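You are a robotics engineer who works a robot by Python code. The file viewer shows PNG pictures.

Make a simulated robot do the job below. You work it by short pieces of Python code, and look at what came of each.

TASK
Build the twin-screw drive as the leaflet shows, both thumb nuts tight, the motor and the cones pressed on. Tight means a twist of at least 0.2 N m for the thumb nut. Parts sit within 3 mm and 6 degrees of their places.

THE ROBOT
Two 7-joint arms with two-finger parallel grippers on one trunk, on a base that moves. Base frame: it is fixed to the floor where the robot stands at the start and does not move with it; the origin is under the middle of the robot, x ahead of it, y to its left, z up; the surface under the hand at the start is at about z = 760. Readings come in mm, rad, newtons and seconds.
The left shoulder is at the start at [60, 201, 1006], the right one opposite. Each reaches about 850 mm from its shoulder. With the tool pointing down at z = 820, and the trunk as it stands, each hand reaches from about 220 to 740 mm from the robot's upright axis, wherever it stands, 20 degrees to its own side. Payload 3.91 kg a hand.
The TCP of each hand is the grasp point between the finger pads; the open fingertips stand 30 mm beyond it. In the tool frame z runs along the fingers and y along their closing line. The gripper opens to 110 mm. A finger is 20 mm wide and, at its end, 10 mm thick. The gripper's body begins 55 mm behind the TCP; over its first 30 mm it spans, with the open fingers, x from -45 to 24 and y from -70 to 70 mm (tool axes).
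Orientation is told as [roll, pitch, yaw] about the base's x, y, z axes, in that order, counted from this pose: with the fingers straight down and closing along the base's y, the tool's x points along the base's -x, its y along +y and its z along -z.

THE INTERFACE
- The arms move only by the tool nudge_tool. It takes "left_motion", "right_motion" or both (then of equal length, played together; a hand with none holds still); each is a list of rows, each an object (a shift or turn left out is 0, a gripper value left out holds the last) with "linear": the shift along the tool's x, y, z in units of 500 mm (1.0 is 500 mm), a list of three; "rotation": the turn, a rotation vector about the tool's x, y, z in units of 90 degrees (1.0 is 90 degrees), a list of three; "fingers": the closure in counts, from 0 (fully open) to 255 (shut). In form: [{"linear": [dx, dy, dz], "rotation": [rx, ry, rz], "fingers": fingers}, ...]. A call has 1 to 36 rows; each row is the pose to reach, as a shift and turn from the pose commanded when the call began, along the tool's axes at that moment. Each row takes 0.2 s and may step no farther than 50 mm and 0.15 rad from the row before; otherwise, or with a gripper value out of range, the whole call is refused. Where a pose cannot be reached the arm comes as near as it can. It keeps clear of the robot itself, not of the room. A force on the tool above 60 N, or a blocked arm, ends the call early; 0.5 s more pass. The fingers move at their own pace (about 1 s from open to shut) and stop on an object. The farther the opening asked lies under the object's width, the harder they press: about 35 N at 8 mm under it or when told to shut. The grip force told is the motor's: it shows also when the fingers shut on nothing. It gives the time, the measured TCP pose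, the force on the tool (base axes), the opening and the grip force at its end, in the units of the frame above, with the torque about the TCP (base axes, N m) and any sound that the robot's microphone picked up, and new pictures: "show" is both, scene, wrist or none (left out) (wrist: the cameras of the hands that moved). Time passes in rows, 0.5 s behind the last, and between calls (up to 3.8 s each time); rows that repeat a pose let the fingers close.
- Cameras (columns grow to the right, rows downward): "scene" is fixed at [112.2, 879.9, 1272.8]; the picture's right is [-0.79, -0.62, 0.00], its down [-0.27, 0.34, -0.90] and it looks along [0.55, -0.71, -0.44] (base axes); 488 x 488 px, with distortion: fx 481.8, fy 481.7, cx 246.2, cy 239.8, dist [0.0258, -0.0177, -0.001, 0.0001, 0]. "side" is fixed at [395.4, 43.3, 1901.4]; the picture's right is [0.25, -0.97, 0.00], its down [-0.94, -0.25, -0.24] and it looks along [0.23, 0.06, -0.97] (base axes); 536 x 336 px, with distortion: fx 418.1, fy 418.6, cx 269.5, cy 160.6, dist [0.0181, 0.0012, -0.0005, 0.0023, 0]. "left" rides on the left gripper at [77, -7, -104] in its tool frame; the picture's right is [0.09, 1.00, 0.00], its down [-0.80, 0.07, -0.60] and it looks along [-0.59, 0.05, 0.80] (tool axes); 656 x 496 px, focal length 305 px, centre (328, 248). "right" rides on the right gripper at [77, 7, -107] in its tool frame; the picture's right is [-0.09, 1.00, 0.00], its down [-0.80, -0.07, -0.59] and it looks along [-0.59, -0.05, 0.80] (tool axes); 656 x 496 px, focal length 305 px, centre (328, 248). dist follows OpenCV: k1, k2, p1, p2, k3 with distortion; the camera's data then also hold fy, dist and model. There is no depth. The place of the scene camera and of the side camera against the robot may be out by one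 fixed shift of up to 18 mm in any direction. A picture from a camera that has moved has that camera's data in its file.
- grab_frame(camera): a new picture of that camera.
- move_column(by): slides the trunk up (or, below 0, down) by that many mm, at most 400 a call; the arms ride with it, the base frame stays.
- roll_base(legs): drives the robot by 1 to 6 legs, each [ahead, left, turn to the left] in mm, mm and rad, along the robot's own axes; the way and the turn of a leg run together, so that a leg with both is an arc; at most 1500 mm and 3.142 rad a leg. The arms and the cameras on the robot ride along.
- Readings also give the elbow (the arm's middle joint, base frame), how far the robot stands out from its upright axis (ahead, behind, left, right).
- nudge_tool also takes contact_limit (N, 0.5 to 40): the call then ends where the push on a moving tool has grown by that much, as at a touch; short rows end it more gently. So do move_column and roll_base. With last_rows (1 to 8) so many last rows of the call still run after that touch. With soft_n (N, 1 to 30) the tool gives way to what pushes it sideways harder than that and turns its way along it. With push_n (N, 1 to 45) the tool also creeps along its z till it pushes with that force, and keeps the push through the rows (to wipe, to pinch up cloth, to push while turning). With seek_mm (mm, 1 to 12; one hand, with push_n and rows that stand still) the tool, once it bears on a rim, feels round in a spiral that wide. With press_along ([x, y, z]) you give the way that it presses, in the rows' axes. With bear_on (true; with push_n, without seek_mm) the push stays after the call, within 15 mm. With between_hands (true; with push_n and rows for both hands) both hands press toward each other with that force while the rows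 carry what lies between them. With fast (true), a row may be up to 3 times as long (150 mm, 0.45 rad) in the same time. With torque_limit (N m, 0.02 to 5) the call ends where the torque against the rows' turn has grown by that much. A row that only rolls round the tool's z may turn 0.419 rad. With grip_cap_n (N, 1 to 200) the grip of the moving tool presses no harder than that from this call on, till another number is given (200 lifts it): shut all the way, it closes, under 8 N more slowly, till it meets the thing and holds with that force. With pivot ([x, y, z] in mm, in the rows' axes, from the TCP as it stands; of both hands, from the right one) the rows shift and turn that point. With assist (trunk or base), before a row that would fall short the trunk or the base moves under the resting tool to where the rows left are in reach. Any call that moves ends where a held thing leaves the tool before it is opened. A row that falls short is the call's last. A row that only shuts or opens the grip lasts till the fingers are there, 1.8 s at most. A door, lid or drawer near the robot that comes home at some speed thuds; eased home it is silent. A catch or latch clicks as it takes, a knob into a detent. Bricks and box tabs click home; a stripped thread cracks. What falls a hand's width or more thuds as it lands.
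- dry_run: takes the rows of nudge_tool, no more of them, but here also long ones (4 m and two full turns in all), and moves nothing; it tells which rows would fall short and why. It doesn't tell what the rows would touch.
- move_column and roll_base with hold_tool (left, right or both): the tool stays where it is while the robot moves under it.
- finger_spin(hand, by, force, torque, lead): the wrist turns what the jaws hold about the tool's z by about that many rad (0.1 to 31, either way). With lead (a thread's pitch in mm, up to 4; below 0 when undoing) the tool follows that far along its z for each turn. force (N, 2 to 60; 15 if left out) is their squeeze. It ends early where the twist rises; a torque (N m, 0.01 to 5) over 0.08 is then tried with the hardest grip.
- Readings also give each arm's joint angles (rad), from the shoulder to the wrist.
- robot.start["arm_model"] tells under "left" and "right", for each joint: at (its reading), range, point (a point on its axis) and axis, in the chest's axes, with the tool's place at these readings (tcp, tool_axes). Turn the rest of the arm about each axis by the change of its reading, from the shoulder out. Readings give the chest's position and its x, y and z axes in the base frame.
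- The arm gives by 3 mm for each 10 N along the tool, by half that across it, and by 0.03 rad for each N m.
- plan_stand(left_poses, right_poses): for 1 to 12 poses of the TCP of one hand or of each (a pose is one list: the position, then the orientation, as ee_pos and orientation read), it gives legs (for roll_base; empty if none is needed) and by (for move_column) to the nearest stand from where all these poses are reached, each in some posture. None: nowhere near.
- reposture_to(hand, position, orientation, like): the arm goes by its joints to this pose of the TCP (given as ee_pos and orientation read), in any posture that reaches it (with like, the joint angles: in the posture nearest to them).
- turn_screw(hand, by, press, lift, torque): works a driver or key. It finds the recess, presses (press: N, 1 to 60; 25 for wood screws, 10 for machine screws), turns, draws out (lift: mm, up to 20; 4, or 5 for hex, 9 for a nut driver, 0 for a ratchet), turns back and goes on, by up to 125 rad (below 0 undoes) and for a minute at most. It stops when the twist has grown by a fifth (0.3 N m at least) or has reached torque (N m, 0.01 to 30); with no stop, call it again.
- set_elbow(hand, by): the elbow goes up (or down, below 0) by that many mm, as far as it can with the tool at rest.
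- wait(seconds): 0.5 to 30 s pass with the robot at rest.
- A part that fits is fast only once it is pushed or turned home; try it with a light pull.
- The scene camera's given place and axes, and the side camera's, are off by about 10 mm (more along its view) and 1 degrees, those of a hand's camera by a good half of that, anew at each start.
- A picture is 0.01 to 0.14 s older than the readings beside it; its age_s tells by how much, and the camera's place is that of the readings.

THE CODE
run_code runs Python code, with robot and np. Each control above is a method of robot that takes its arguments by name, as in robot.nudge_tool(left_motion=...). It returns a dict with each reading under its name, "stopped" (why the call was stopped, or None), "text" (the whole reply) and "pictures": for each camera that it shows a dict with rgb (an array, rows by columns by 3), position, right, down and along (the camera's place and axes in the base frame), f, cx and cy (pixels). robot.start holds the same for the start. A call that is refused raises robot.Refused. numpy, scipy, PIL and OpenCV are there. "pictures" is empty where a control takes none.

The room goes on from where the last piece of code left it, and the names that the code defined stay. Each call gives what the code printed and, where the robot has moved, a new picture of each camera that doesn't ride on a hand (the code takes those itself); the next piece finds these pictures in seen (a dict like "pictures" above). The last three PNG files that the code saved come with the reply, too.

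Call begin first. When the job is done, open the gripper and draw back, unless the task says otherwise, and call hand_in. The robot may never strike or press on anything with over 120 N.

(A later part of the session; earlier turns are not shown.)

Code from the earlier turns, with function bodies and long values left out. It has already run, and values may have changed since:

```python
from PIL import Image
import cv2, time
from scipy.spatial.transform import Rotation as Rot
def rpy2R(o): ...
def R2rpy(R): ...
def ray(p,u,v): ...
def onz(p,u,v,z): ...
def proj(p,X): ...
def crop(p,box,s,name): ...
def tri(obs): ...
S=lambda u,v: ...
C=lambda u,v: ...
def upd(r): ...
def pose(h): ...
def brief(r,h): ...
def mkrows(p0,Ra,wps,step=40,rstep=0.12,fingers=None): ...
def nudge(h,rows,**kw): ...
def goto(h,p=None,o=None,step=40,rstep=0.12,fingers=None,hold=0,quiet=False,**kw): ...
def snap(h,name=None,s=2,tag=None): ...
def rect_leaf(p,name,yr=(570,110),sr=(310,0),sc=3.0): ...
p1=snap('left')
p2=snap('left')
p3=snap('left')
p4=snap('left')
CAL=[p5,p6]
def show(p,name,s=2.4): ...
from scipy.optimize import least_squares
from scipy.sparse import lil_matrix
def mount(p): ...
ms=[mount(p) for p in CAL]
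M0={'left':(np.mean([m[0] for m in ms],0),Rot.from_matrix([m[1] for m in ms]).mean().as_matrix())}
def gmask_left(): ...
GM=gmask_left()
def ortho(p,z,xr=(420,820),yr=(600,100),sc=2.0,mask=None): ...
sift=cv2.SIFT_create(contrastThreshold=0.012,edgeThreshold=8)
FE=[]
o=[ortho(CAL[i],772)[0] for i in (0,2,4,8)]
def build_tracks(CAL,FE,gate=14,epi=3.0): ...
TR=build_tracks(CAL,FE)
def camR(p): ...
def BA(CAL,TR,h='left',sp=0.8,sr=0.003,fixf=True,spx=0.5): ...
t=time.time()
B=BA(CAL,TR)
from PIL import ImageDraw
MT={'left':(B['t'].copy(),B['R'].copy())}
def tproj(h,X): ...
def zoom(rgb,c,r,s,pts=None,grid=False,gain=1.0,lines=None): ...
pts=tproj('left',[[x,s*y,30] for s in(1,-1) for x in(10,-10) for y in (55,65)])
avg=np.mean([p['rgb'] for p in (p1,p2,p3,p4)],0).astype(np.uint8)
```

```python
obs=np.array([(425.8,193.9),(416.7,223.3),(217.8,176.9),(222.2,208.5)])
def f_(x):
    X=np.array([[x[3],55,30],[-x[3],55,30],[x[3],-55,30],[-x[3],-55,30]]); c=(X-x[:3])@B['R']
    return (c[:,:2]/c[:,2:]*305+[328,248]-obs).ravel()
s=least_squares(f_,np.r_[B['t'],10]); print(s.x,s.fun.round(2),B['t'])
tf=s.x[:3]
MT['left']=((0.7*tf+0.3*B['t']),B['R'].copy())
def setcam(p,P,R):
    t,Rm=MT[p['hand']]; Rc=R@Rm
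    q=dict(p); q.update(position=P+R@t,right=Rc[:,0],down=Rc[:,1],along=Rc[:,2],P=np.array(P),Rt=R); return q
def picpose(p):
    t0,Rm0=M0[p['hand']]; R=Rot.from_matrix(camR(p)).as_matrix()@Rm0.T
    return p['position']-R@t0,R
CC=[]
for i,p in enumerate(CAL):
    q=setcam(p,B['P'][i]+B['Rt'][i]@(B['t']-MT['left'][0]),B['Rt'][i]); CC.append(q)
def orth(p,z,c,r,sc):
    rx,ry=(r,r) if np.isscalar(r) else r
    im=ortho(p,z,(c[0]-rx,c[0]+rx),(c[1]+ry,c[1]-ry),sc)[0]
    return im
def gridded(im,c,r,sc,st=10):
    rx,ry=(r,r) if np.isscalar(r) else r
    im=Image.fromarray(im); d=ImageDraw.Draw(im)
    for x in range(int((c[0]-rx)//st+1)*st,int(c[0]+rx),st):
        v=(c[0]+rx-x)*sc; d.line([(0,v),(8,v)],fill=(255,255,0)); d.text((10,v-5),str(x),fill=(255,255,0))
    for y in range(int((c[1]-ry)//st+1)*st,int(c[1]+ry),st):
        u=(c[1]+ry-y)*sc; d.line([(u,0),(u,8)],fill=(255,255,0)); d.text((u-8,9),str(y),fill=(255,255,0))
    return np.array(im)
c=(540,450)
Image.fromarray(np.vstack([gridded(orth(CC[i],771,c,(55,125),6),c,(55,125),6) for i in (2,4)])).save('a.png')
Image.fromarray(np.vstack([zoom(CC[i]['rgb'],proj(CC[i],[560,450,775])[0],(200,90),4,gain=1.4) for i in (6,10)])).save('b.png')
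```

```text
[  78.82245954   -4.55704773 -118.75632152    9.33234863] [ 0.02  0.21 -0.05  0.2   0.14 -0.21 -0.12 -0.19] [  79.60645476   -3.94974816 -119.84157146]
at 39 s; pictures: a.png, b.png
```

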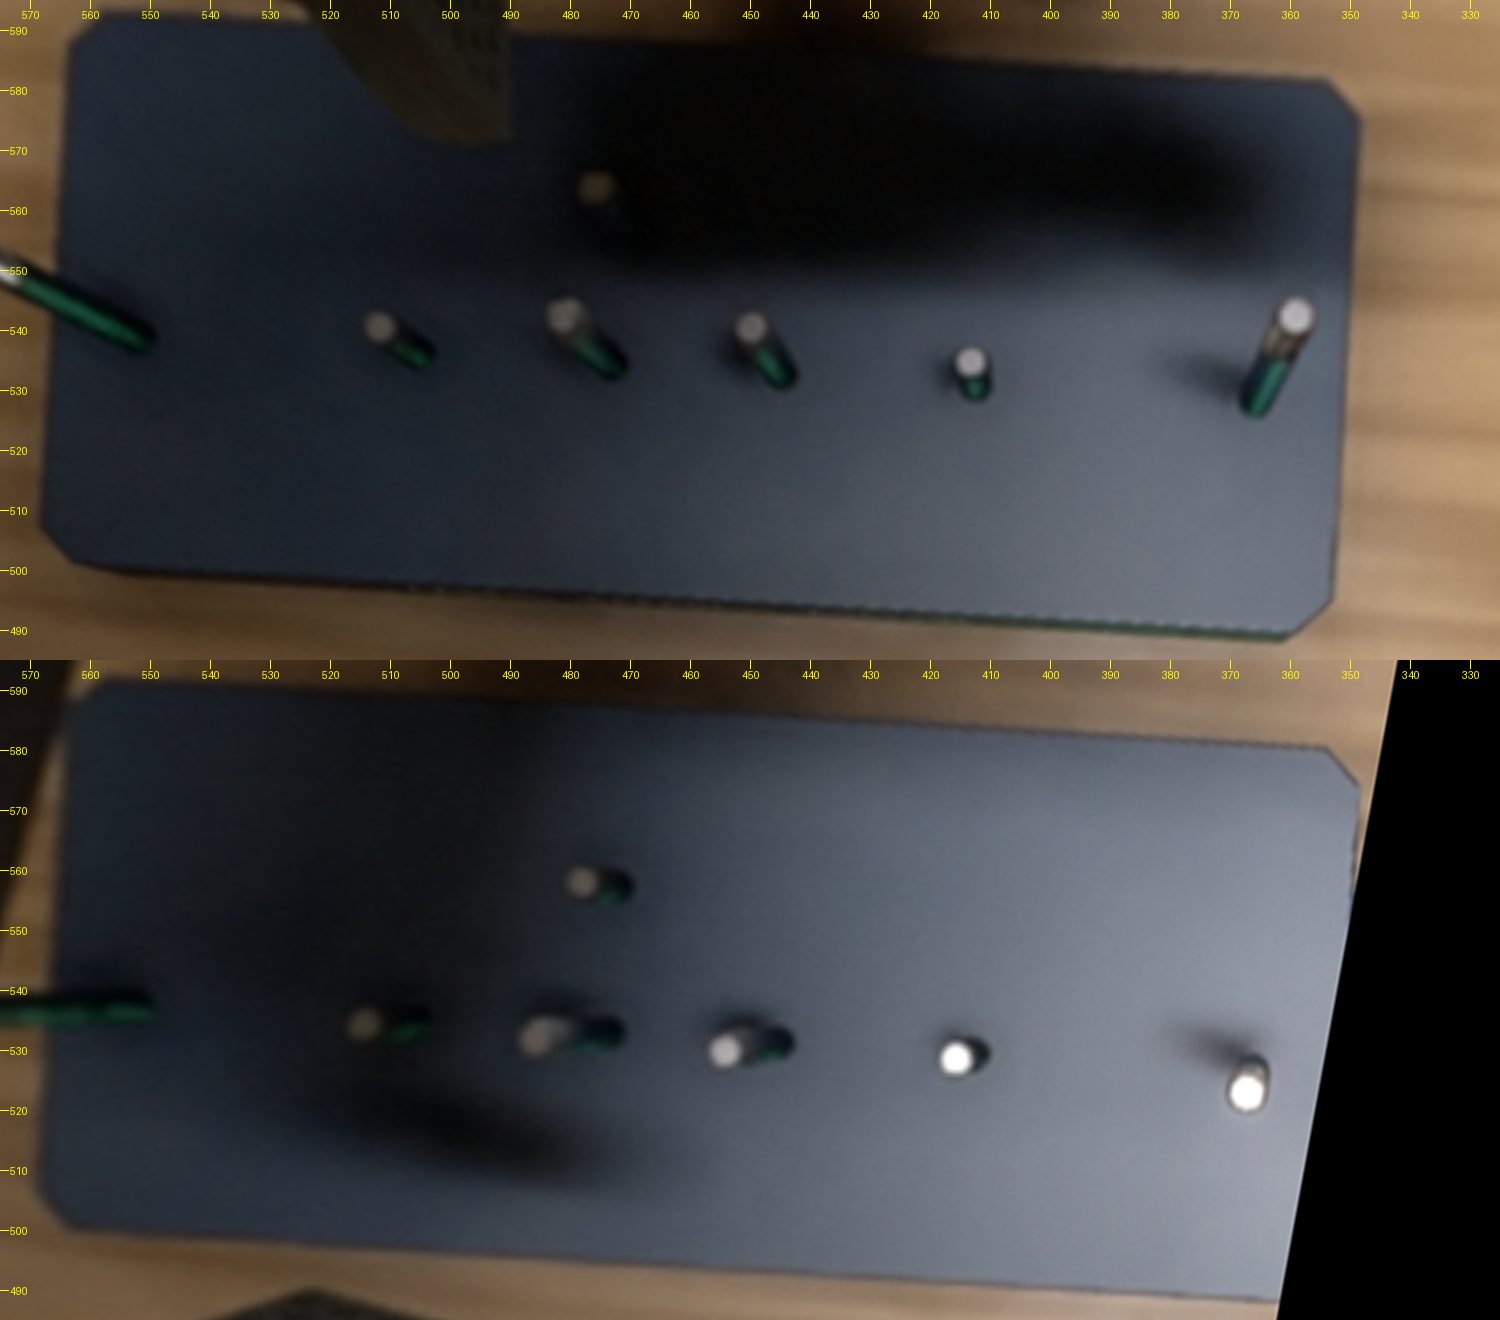

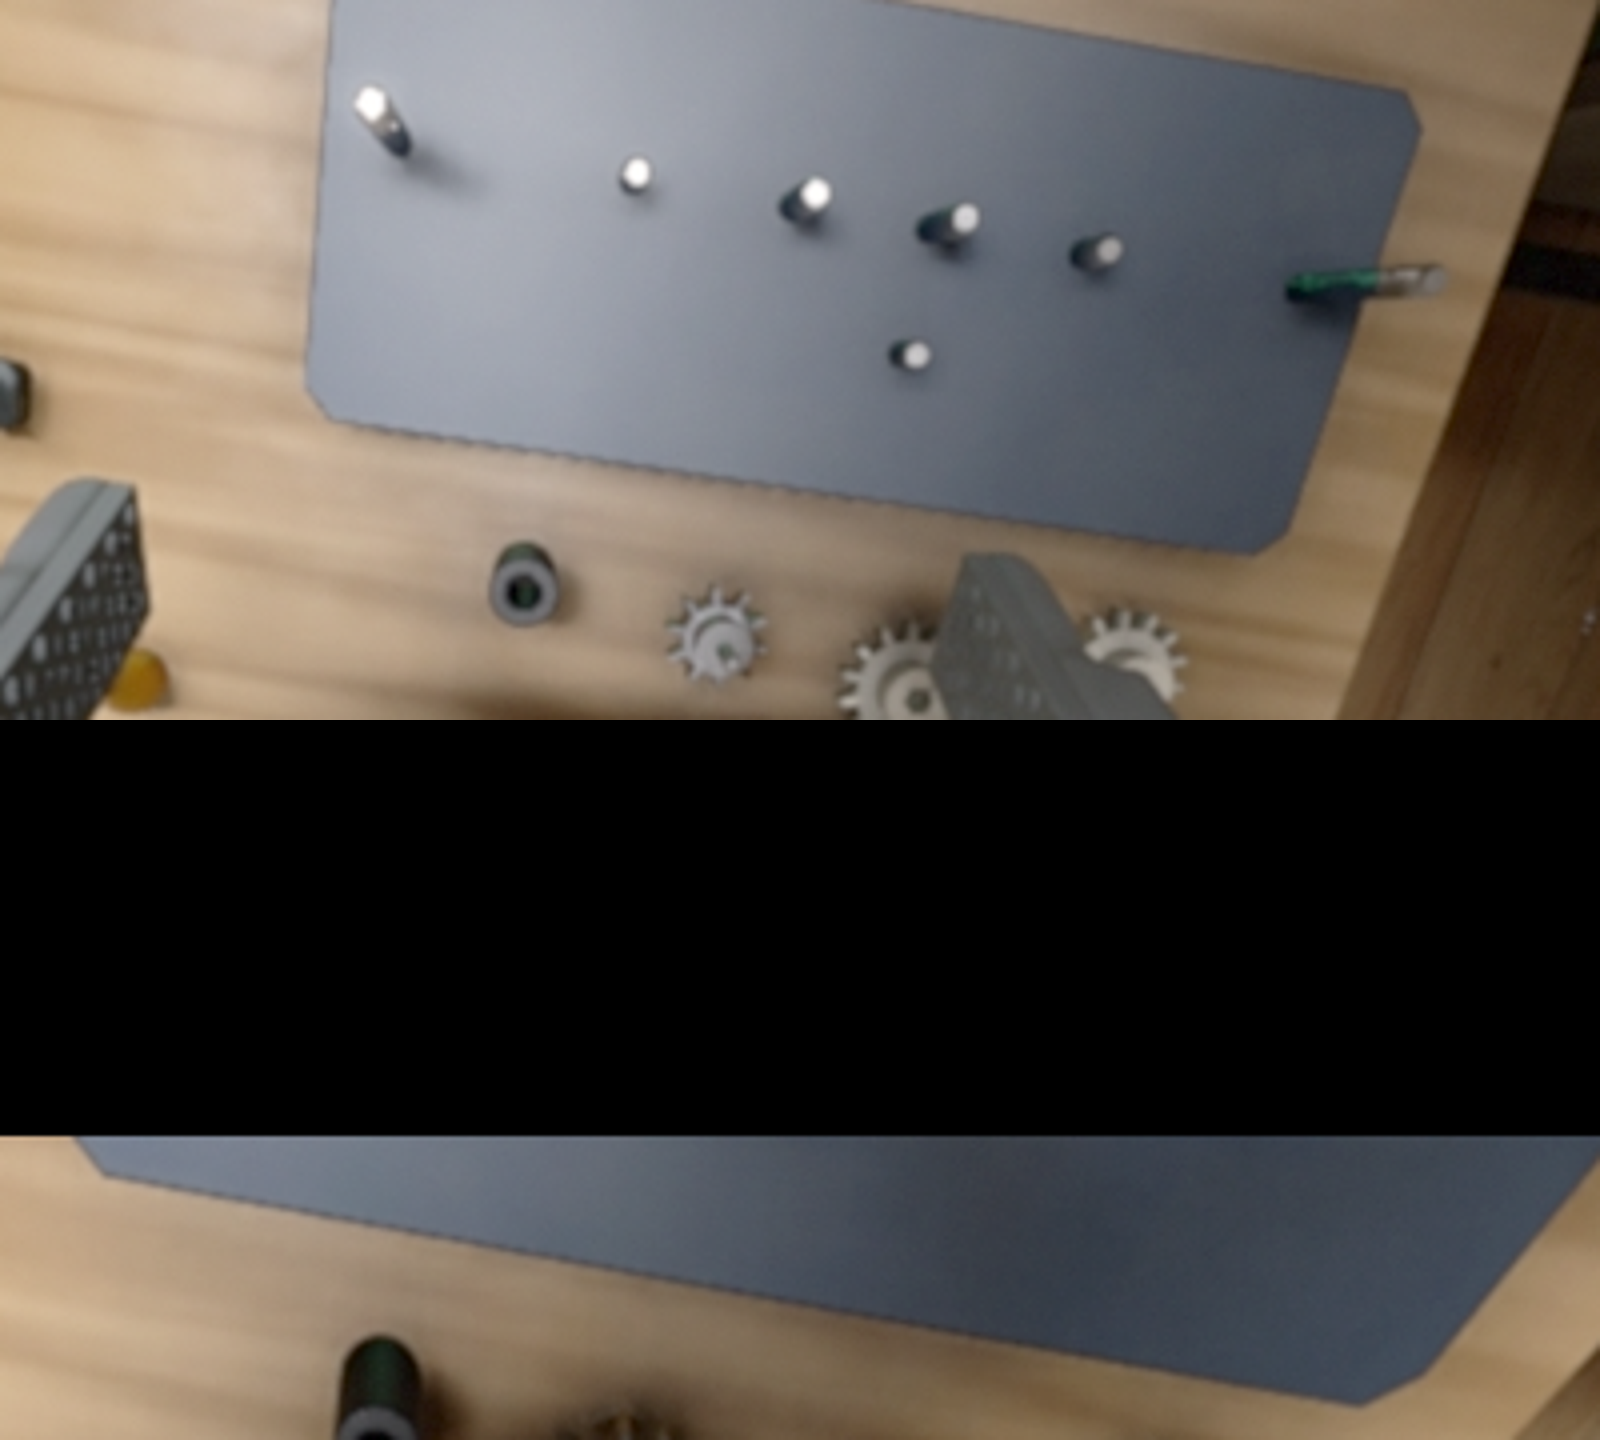

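```python
from scipy.ndimage import map_coordinates, gaussian_filter
def fimg(p):
    if '_f' not in p:
        a=(p['rgb'].astype(np.float32)/255)
        p['_f']=np.stack([gaussian_filter(a[...,k],0.6) for k in range(3)],-1)
    return p['_f']
def samp(p,uv):
    a=fimg(p); sh=uv.shape[:-1]; q=uv.reshape(-1,1,2).astype(np.float32)
    out=np.concatenate([cv2.remap(a,q[i:i+30000,:,0],q[i:i+30000,:,1],cv2.INTER_CUBIC) for i in range(0,len(q),30000)])
    return out.reshape(sh+(3,))
def edge_search(p,uv,nrm,w=2.5,sign=0,mask=None):
    s=np.arange(-w-0.5,w+0.51,0.25)
    pr=samp(p,uv[:,None]+s[None,:,None]*nrm[:,None])
    d=pr[:,4:]-pr[:,:-4]; ss=s[2:-2]
    g=np.linalg.norm(d,axis=2)
    if sign: g=g*(np.sign(d.sum(2))==sign)
    gw=g*np.exp(-0.5*(ss/(1.3*w))**2)
    k=gw.argmax(1); ar=np.arange(len(k))
    for _ in range(3):
        kk=np.clip(k,1,len(ss)-2); k=kk+np.argmax(np.stack([g[ar,kk-1],g[ar,kk],g[ar,kk+1]],1),1)-1
    ok=(k>0)&(k<len(ss)-1); k=np.clip(k,1,len(ss)-2)
    a,b,c=g[ar,k-1],g[ar,k],g[ar,k+1]
    off=ss[k]+0.25*np.clip(0.5*(a-c)/(a-2*b+c-1e-9),-1,1)
    ok&=(uv[:,0]>3)&(uv[:,0]<652)&(uv[:,1]>3)&(uv[:,1]<492)
    if mask is not None: ok&=mask[np.clip(uv[:,1].round().astype(int),0,495),np.clip(uv[:,0].round().astype(int),0,655)]>0
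    return uv+off[:,None]*nrm,b*ok
def circ(c,r,a=None):
    a=np.linspace(0,2*np.pi,49) if a is None else a
    return np.stack([c[0]+r*np.cos(a),c[1]+r*np.sin(a),np.full(len(a),c[2])],1)
def fit_circle(pics,c,r,fixz=False,fixr=False,ws=(3,2,1.5),mask=None,sign=0,arcs=None,gmin=0.02,verbose=True,N=40):
    x=np.r_[c,r].astype(float); free=[0,1]+([] if fixz else [2])+([] if fixr else [3])
    a=np.linspace(0,2*np.pi,N,endpoint=False) if arcs is None else np.concatenate([np.radians(np.arange(a0,a1+1e-6,360/N)) for a0,a1 in arcs])
    for w in ws:
        ob=[]
        for p in pics:
            uv=proj(p,circ(x[:3],x[3],a)); tg=proj(p,circ(x[:3],x[3],a+0.01))-uv
            n=np.stack([tg[:,1],-tg[:,0]],1); n/=np.linalg.norm(n,axis=1,keepdims=True)
            n*=np.sign(((uv-proj(p,x[:3]))*n).sum(1))[:,None]
            e,g=edge_search(p,uv,n,w,sign,mask)
            wt=np.clip(g/0.08,0,1)*(g>gmin); ob.append((p,e,n,wt))
        def res(y):
            z=x.copy(); z[free]=y
            return np.concatenate([((proj(p,circ(z[:3],z[3],a))-e)*n).sum(1)*wt for p,e,n,wt in ob])
        s=least_squares(res,x[free],loss='cauchy',f_scale=0.35); x[free]=s.x
    wt=np.concatenate([o[3] for o in ob]); rr=np.abs(s.fun[wt>0]/wt[wt>0])
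    if verbose: print('  circle',x.round(2),'n',(wt>0).sum(),'med',np.median(rr).round(2) if len(rr) else None)
    return x
def vis(p,X,m=8):
    if (X-p['position'])@p['along']<20: return False
    u,v=proj(p,X)[0]
    return m<u<656-m and m<v<320 and GM[int(v),int(u)]>0
def tri_o(obs):
    return tri([(p,*proj(p,X)[0]) for p,X in obs])[0]
a2={'p1':(540.6,511.8),'p2':(542.5,480.8),'p3':(540.5,449.8),'p4':(534.8,413.2),'pp':(563.9,475.6),'sR':(542.5,359.1)}
a4={'p1':(534.2,514.2),'p2':(531.6,485.8),'p3':(529.9,454.1),'p4':(528.6,415.6),'pp':(558.0,478.0),'sR':(522.9,367.2)}
PIN={}
for k in a2:
    X=tri_o([(CC[2],np.r_[a2[k],771]),(CC[4],np.r_[a4[k],771])]); print(k,X)
    PIN[k]=fit_circle([p for p in CC[1:10] if vis(p,X)],X,2.3,sign=-1)
X=np.array([537,551.5,PIN['sR'][2]]); PIN['sL']=fit_circle([p for p in CC[1:10] if vis(p,X)],X,2.3)
def sheet(pics,X,r,s,lines3,name,gain=1.3,cols=5):
    t=[zoom(p['rgb'],proj(p,X)[0],r,s,lines=[proj(p,L) for L in lines3],gain=gain) for p in pics]
    while len(t)%cols: t.append(t[0]*0)
    im=np.vstack([np.hstack(t[i:i+cols]) for i in range(0,len(t),cols)])
    if name: Image.fromarray(im).save(name)
    return im
L=[circ(v[:3],v[3]) for v in PIN.values()]+[circ(np.r_[v[:2],770.5],2.5) for v in PIN.values()]
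_=sheet([CC[i] for i in(1,2,3,7,8,9)],[535,460,780],(170,75),3,L,'a.png',cols=2)
```

```text
p1 [535.  503.6 787.6]
  circle [534.99 503.71 787.31   2.07] n 280 med 0.16
p2 [533.1 471.2 798.6]
  circle [533.13 471.82 797.26   2.11] n 310 med 0.2
p3 [531.6 443.8 797.5]
  circle [531.52 443.98 796.9    2.11] n 312 med 0.13
p4 [529.7 412.  787.1]
  circle [529.71 412.08 786.49   2.17] n 320 med 0.16
pp [557.1 470.4 786.5]
  circle [557.06 470.42 786.18   2.12] n 320 med 0.21
sR [527.1 366.3 815.6]
  circle [527.09 366.14 815.58   2.2 ] n 188 med 0.16
  circle [535.12 547.7  821.25   1.46] n 78 med 0.41
at 39 s; pictures: none, as the robot has not moved
```

View /workdir/runs/start0/a.png

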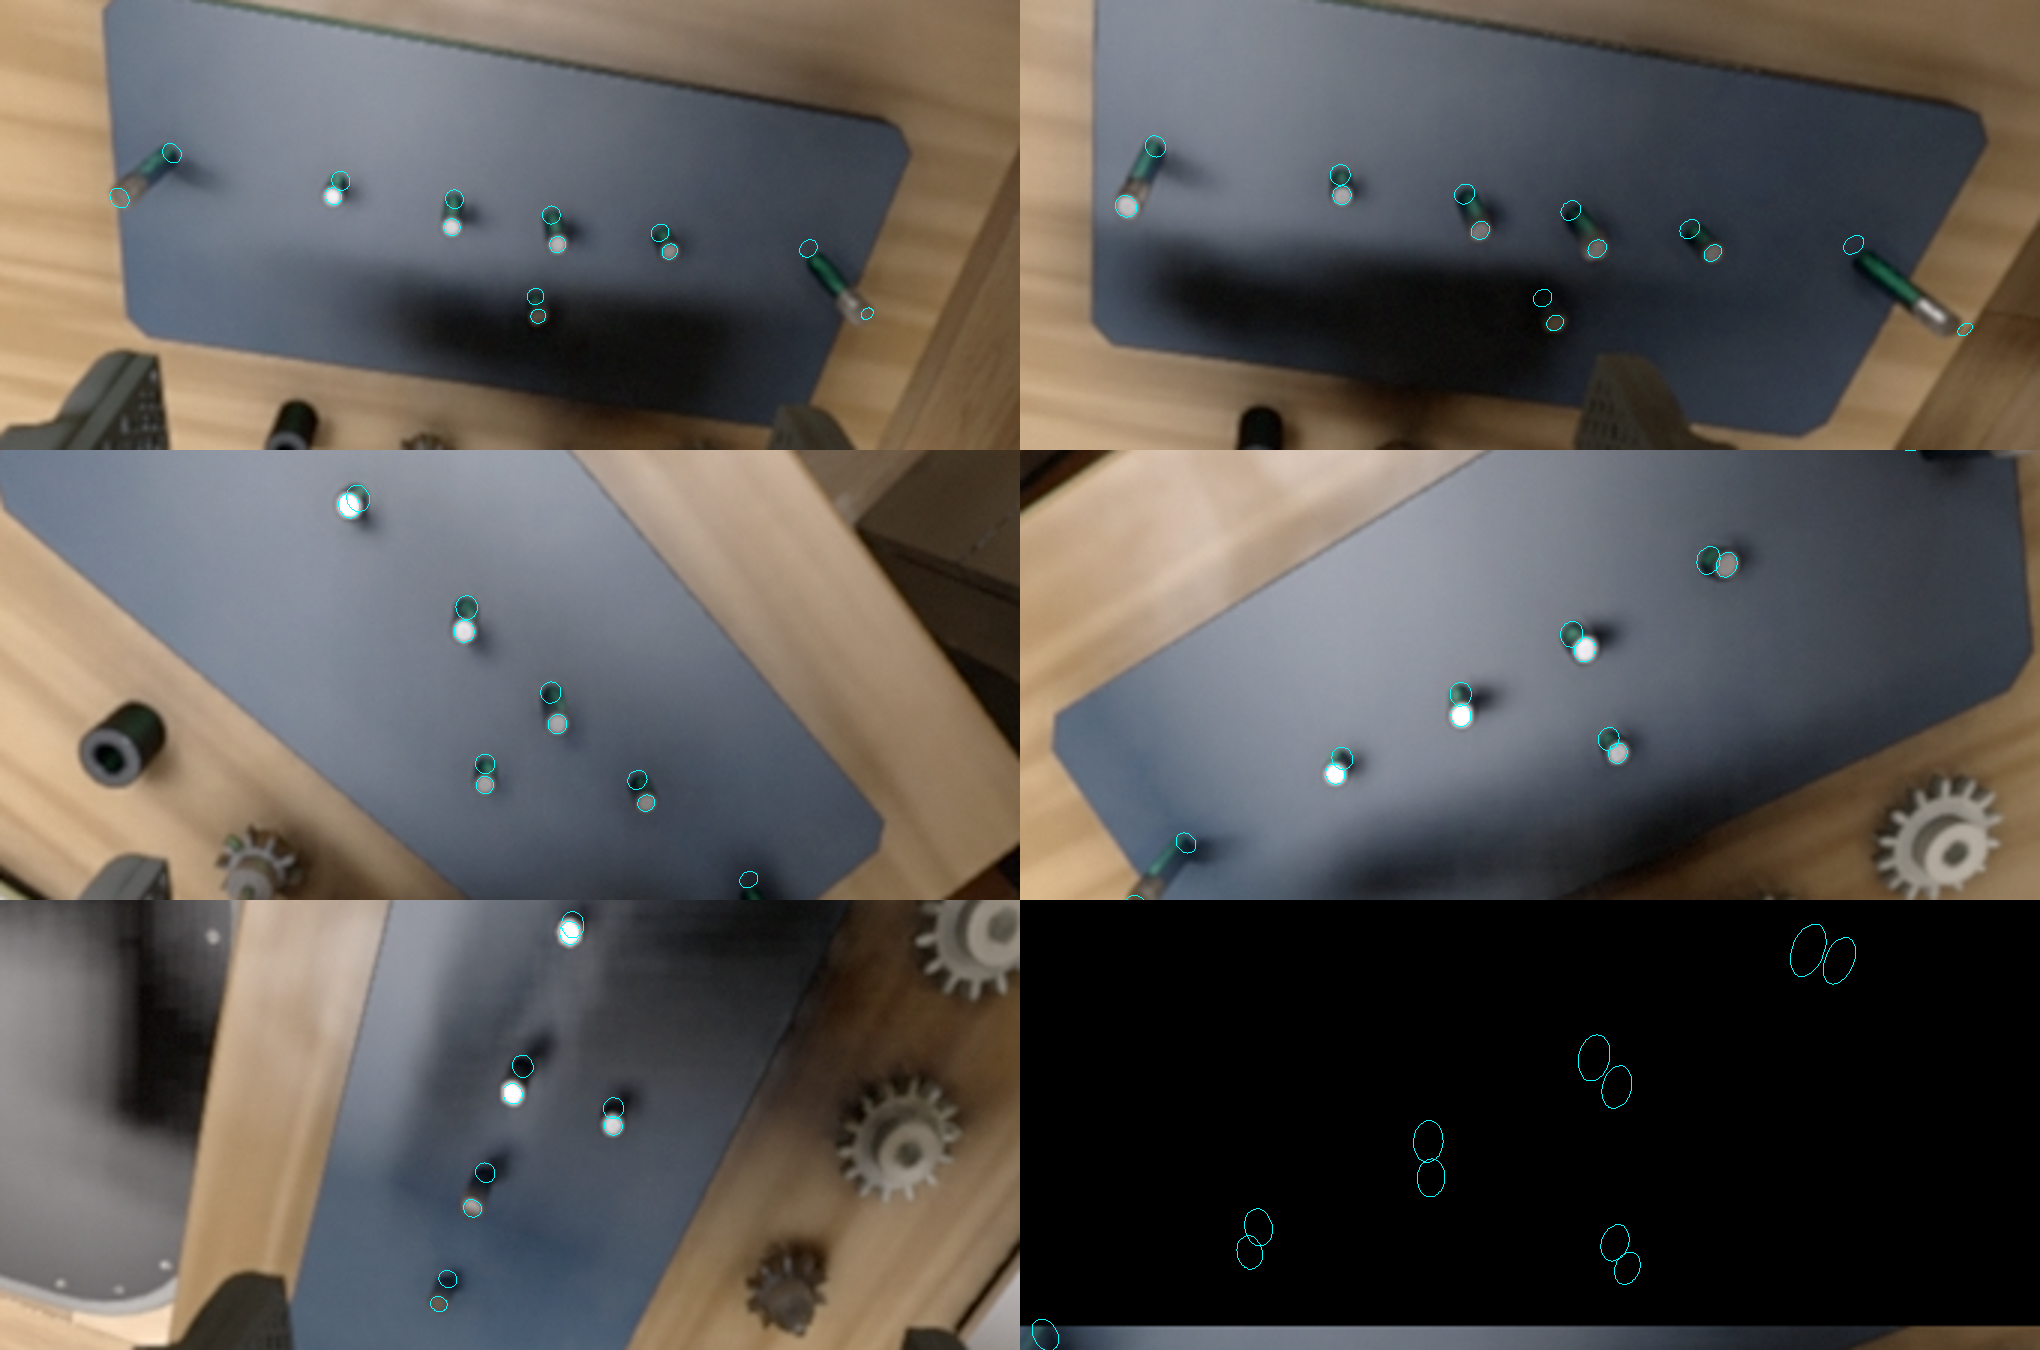

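```python
D=lambda i,x,y:(CC[i],655.5-x/2.4,329.5-y/2.4)
G={'idler1':([D(0,563,503),D(1,614,243),D(16,403,603),D(14,95,164)],7),
'idler2':([D(0,695,497),D(1,731,241),D(16,566,596),D(15,51,546)],7),
'pinion':([D(0,813,525),D(1,840,246),D(16,703,640)],2),
'spacer':([D(0,933,570),D(1,945,288),D(16,854,697),D(15,293,646)],6.5),
'motor':([D(0,860,172),D(16,791,190)],13),
'sleeveA':([D(0,1325,312),D(16,1339,365),D(15,880,315)],5.5),
'sleeveB':([D(0,1443,680),D(1,1393,349),D(14,802,252)],5.5),
'green':([D(0,1430,415),D(1,1396,186),D(16,1468,488),D(15,1009,441)],7),
'red':([D(0,1555,636),D(1,1505,344),D(15,1077,729),D(14,974,257)],7),
'w1':([D(1,1400,558),D(14,795,470)],7.5),'w2':([D(1,1383,710),D(14,706,620)],7.5),
'hL':([D(0,576,327),D(16,443,374),D(15,12,328)],3),'h1':([D(0,676,341),D(16,563,392),D(15,126,346)],3),'hp':([D(0,757,301),D(16,665,344),D(15,246,300)],3),
'h4':([D(0,885,369),D(16,811,429),D(15,364,383)],3),'hR':([D(0,994,385),D(16,941,448),D(15,488,403)],3)}
PT={}
for k,(o,r_) in G.items():
    X,e=tri(o); print(k,X,e)
    PT[k]=fit_circle([p for p in CC if vis(p,X)],X,r_,ws=(2,1.5,1.5))
print('cone1',tri([D(16,1140,608),D(15,630,553)]),'cone2',tri([D(16,1402,695),D(15,860,643)]))
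for k,o,z,r_ in [('w3',D(14,1067,714),PT['w1'][2],7.5),('nutA',D(14,951,449),772,12.5),('nutB',D(15,751,274),772,12.5)]:
    X=onz(*o,z); print(k,X); PT[k]=fit_circle([p for p in CC if vis(p,X)],X,r_,fixz=(k=='w3'))
rows=[]
for k in ['idler1','pinion','spacer','w1','nutA','sleeveB','red']:
    v=PT[k]; ps=[p for p in CC if vis(p,v[:3],20)]; ps=sorted(ps,key=lambda p:np.linalg.norm(p['position']-v[:3]))[:7]
    while len(ps)<7: ps.append(ps[0])
    rows.append(sheet(ps,np.r_[v[:2],(v[2]+760)/2],32,4,[circ(v[:3],v[3]),circ(np.r_[v[:2],759.5],v[3])],None,cols=7))
Image.fromarray(np.vstack(rows)).save('a.png')
```

```text
idler1 [622.9 536.3 776.7] [0.  0.1 0.1 0.1]
  circle [623.04 536.57 776.04   7.51] n 463 med 0.18
idler2 [629.5 486.8 775.9] [0.3 0.2 0.  0.2]
  circle [629.81 487.06 775.96   7.49] n 580 med 0.2
pinion [620.2 440.8 793. ] [0.4 0.3 0.1]
  circle [620.13 440.71 792.59   1.88] n 573 med 0.34
spacer [611.3 397.1 781.6] [0.4 0.4 0.2 0.7]
  circle [611.28 396.63 782.67   7.31] n 609 med 0.22
motor [780.  429.5 794.2] [0.1 0.1]
  circle [777.86 429.23 796.15  13.3 ] n 201 med 0.17
sleeveA [719.3 236.5 798.9] [0.2 0.3 0.1]
  circle [719.24 236.36 800.53   5.93] n 206 med 0.33
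sleeveB [592.  243.6 798.8] [0.5 0.2 0.3]
  circle [592.46 244.18 800.21   5.08] n 389 med 0.39
green [689.4 190.2 774. ] [0.4 0.  0.4 0. ]
  circle [689.06 189.92 775.46   6.88] n 310 med 0.19
red [611.8 179.2 773.5] [1.2 0.9 0.5 0.1]
  circle [611.45 179.21 775.58   6.9 ] n 312 med 0.21
w1 [531.4 240.4 761.2] [0.4 0.4]
  circle [531.34 239.71 761.75   7.88] n 221 med 0.25
w2 [486.  263.  761.7] [0.4 0.4]
  circle [486.02 262.95 762.66   7.82] n 186 med 0.3
hL [696.7 551.3 776. ] [0.8 0.4 0.6]
  circle [697.21 551.86 775.09   3.06] n 337 med 0.17
h1 [694.1 505.8 775.4] [0.6 0.2 0.4]
  circle [694.28 505.87 775.23   3.  ] n 338 med 0.15
hp [716.3 472.4 775.6] [0.3 0.3 0.1]
  circle [716.4  472.64 775.03   3.01] n 294 med 0.12
h4 [689.  414.5 774.9] [0.1 0.1 0. ]
  circle [688.86 414.33 775.05   2.98] n 317 med 0.14
hR [686.1 368.7 775. ] [0.3 0.4 0.2]
  circle [686.14 368.45 775.01   3.03] n 367 med 0.2
cone1 (array([642.8, 309.2, 776.3]), array([0.6, 0.6])) cone2 (array([626.1, 238.7, 777.6]), array([0.1, 0.1]))
w3 [472.22690485 160.13641742 761.75495203]
  circle [472.34 159.65 761.75   7.71] n 71 med 0.22
nutA [539.03109454 190.83000808 772.        ]
  circle [539.97 190.05 770.28  12.46] n 199 med 0.23
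nutB [747.1004631  284.59182119 772.        ]
  circle [747.36 284.44 770.61  12.8 ] n 155 med 0.14
at 39 s; pictures: a.png
```

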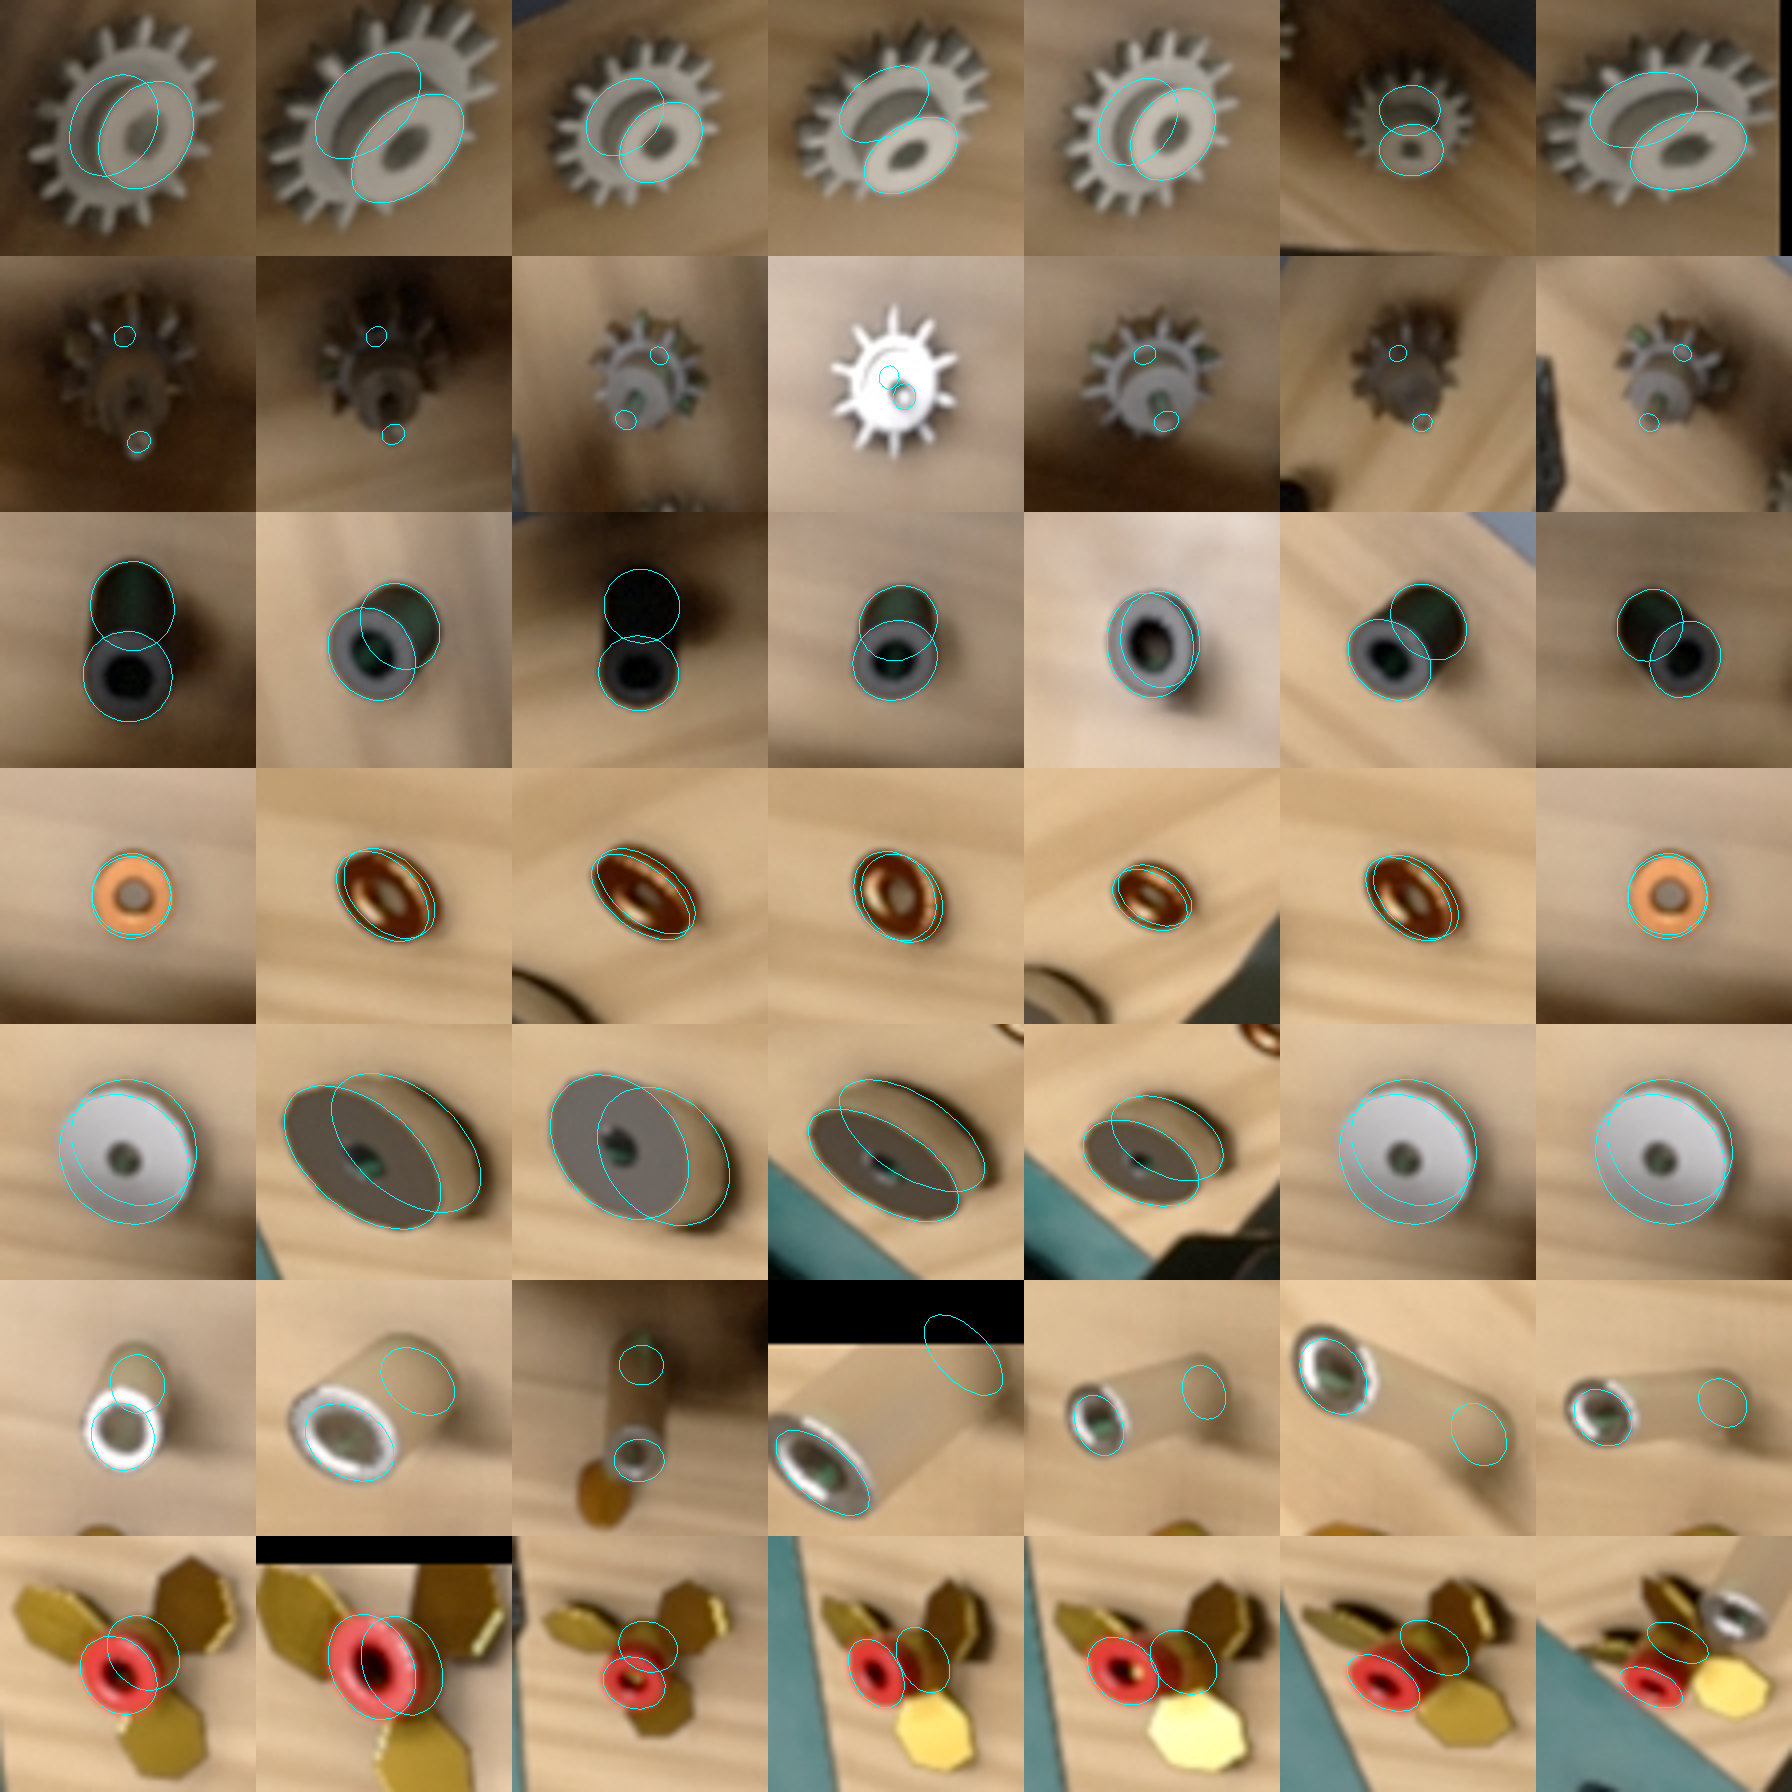

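```python
def Rz(a): return Rot.from_rotvec([0,0,a]).as_matrix()
# base frame B: origin at row centre, xb away from robot, yb to the left
def poly_pts(x0,x1,hy,ch,z,ds=4):
    V=np.array([[x0,-hy+ch],[x0,hy-ch],[x0+ch,hy],[x1-ch,hy],[x1,hy-ch],[x1,-hy+ch],[x1-ch,-hy],[x0+ch,-hy]])
    ns=[44,2,18,2,44,2,18,2]; P=[];T=[];I=[]
    for i in range(8):
        a,b=V[i],V[(i+1)%8]; s=(np.arange(ns[i])+1)/(ns[i]+1)
        P.append(a+(b-a)*s[:,None]); T.append(np.tile((b-a)/np.linalg.norm(b-a),(ns[i],1))); I+= [i]*ns[i]
    P=np.vstack(P);T=np.vstack(T)
    return np.c_[P,np.full(len(P),z)],np.c_[T,np.zeros(len(T))],np.array(I),np.c_[V,np.full(8,z)]
def imnormals(p,P,T):
    uv=proj(p,P); tg=proj(p,P+0.1*T)-uv; n=np.stack([tg[:,1],-tg[:,0]],1); n/=np.linalg.norm(n,axis=1,keepdims=True); return uv,n
def fit_poly(pics,x,mask,occl_only=True,free=None):
    # x: cx,cy,yaw,x0,x1,hy,ch,z
    x=np.array(x,float); free=free or [1,2,3,4,5,6,7]
    def W(x):
        P,T,I,V=poly_pts(*x[3:]); R=Rz(x[2]); c=np.r_[x[:2],0]; return P@R.T+c,T@R.T,V@R.T+c
    for w in (4,2.5,1.5):
        P,T,V=W(x); ob=[]
        for p in pics:
            uv,n=imnormals(p,P,T); e,g=edge_search(p,uv,n,w,0,mask)
            out=np.stack([-T[:,1],T[:,0],0*T[:,0]],1); far=((p['position']-P)*out).sum(1)<0
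            ob.append((p,e,n,np.clip(g/0.08,0,1)*(g>0.02)*(far|(not occl_only))))
        def res(y):
            z=x.copy(); z[free]=y; P,T,V=W(z)
            return np.concatenate([((proj(p,P)-e)*n).sum(1)*wt for p,e,n,wt in ob])
        s=least_squares(res,x[free],loss='cauchy',f_scale=0.35); x[free]=s.x
    wt=np.concatenate([o[3] for o in ob]); print(x.round(3),(wt>0).sum(),np.median(np.abs(s.fun[wt>0]/wt[wt>0])).round(2))
    return x,W(x)[2]
A=np.array([PIN[k][:2] for k in('p1','p2','p3','p4')]); cB=A.mean(0); d=PIN['p1'][:2]-PIN['sR'][:2]; yawB=-np.arctan2(d[0],d[1]); print(cB,yawB)
xb,V=fit_poly(CC[:11]+CC[13:15],[cB[0],cB[1],yawB,-38,54,108,6,771],GM)
print(np.c_[[ (Rz(-xb[2])@np.r_[v[:2]-xb[:2],v[2]]).round(2) for v in PIN.values()]])
H=np.array([PT[k][:3] for k in('hL','h1','h4','hR')]); cP=H.mean(0); d=H[0]-H[3]; yawP=-np.arctan2(d[0],d[1]); print(cP,yawP)
print([(Rz(-yawP)@(PT[k][:3]-cP)).round(2) for k in('hL','h1','hp','h4','hR')])
xp,Vp=fit_poly([CC[i] for i in (0,4,8,9,10,11,12,13,15,16)],[cP[0],cP[1],yawP,-18,40,104,6,775],GM)
Image.fromarray(np.vstack([sheet([CC[i] for i in(1,2)],[535,460,780],(150,75),3,[np.vstack([V,V[:1]])],None,cols=2),sheet([CC[i] for i in(16,10,4,8)],[700,460,775],(150,75),3,[np.vstack([Vp,Vp[:1]])],None,cols=2)])).save('a.png')
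```

```text
[532.33559256 457.89612988] -0.05730692122309341
[ 5.32336e+02  4.58013e+02 -5.80000e-02 -3.82870e+01  5.40780e+01
  1.06974e+02  6.12700e+00  7.73695e+02] 964 0.2
[[-0.0000e+00  4.5770e+01  7.8731e+02]
 [-1.0000e-02  1.3830e+01  7.9726e+02]
 [-0.0000e+00 -1.4050e+01  7.9690e+02]
 [ 4.0000e-02 -4.6010e+01  7.8649e+02]
 [ 2.3960e+01  1.3820e+01  7.8618e+02]
 [ 9.0000e-02 -9.2020e+01  8.1558e+02]
 [-2.4100e+00  8.9690e+01  8.2125e+02]]
[691.6212923  460.12757204 775.09564087] -0.060269842116443095
[array([ 5.00e-02,  9.19e+01, -1.00e-02]), array([-0.1 , 45.82,  0.13]), array([23.98, 13.98, -0.07]), array([ 0.000e+00, -4.588e+01, -4.000e-02]), array([ 5.000e-02, -9.184e+01, -9.000e-02])]
[ 6.91621e+02  4.60270e+02 -6.50000e-02 -1.84710e+01  4.03830e+01
  1.04050e+02  5.28300e+00  7.75025e+02] 538 0.15
at 39 s; pictures: a.png
```

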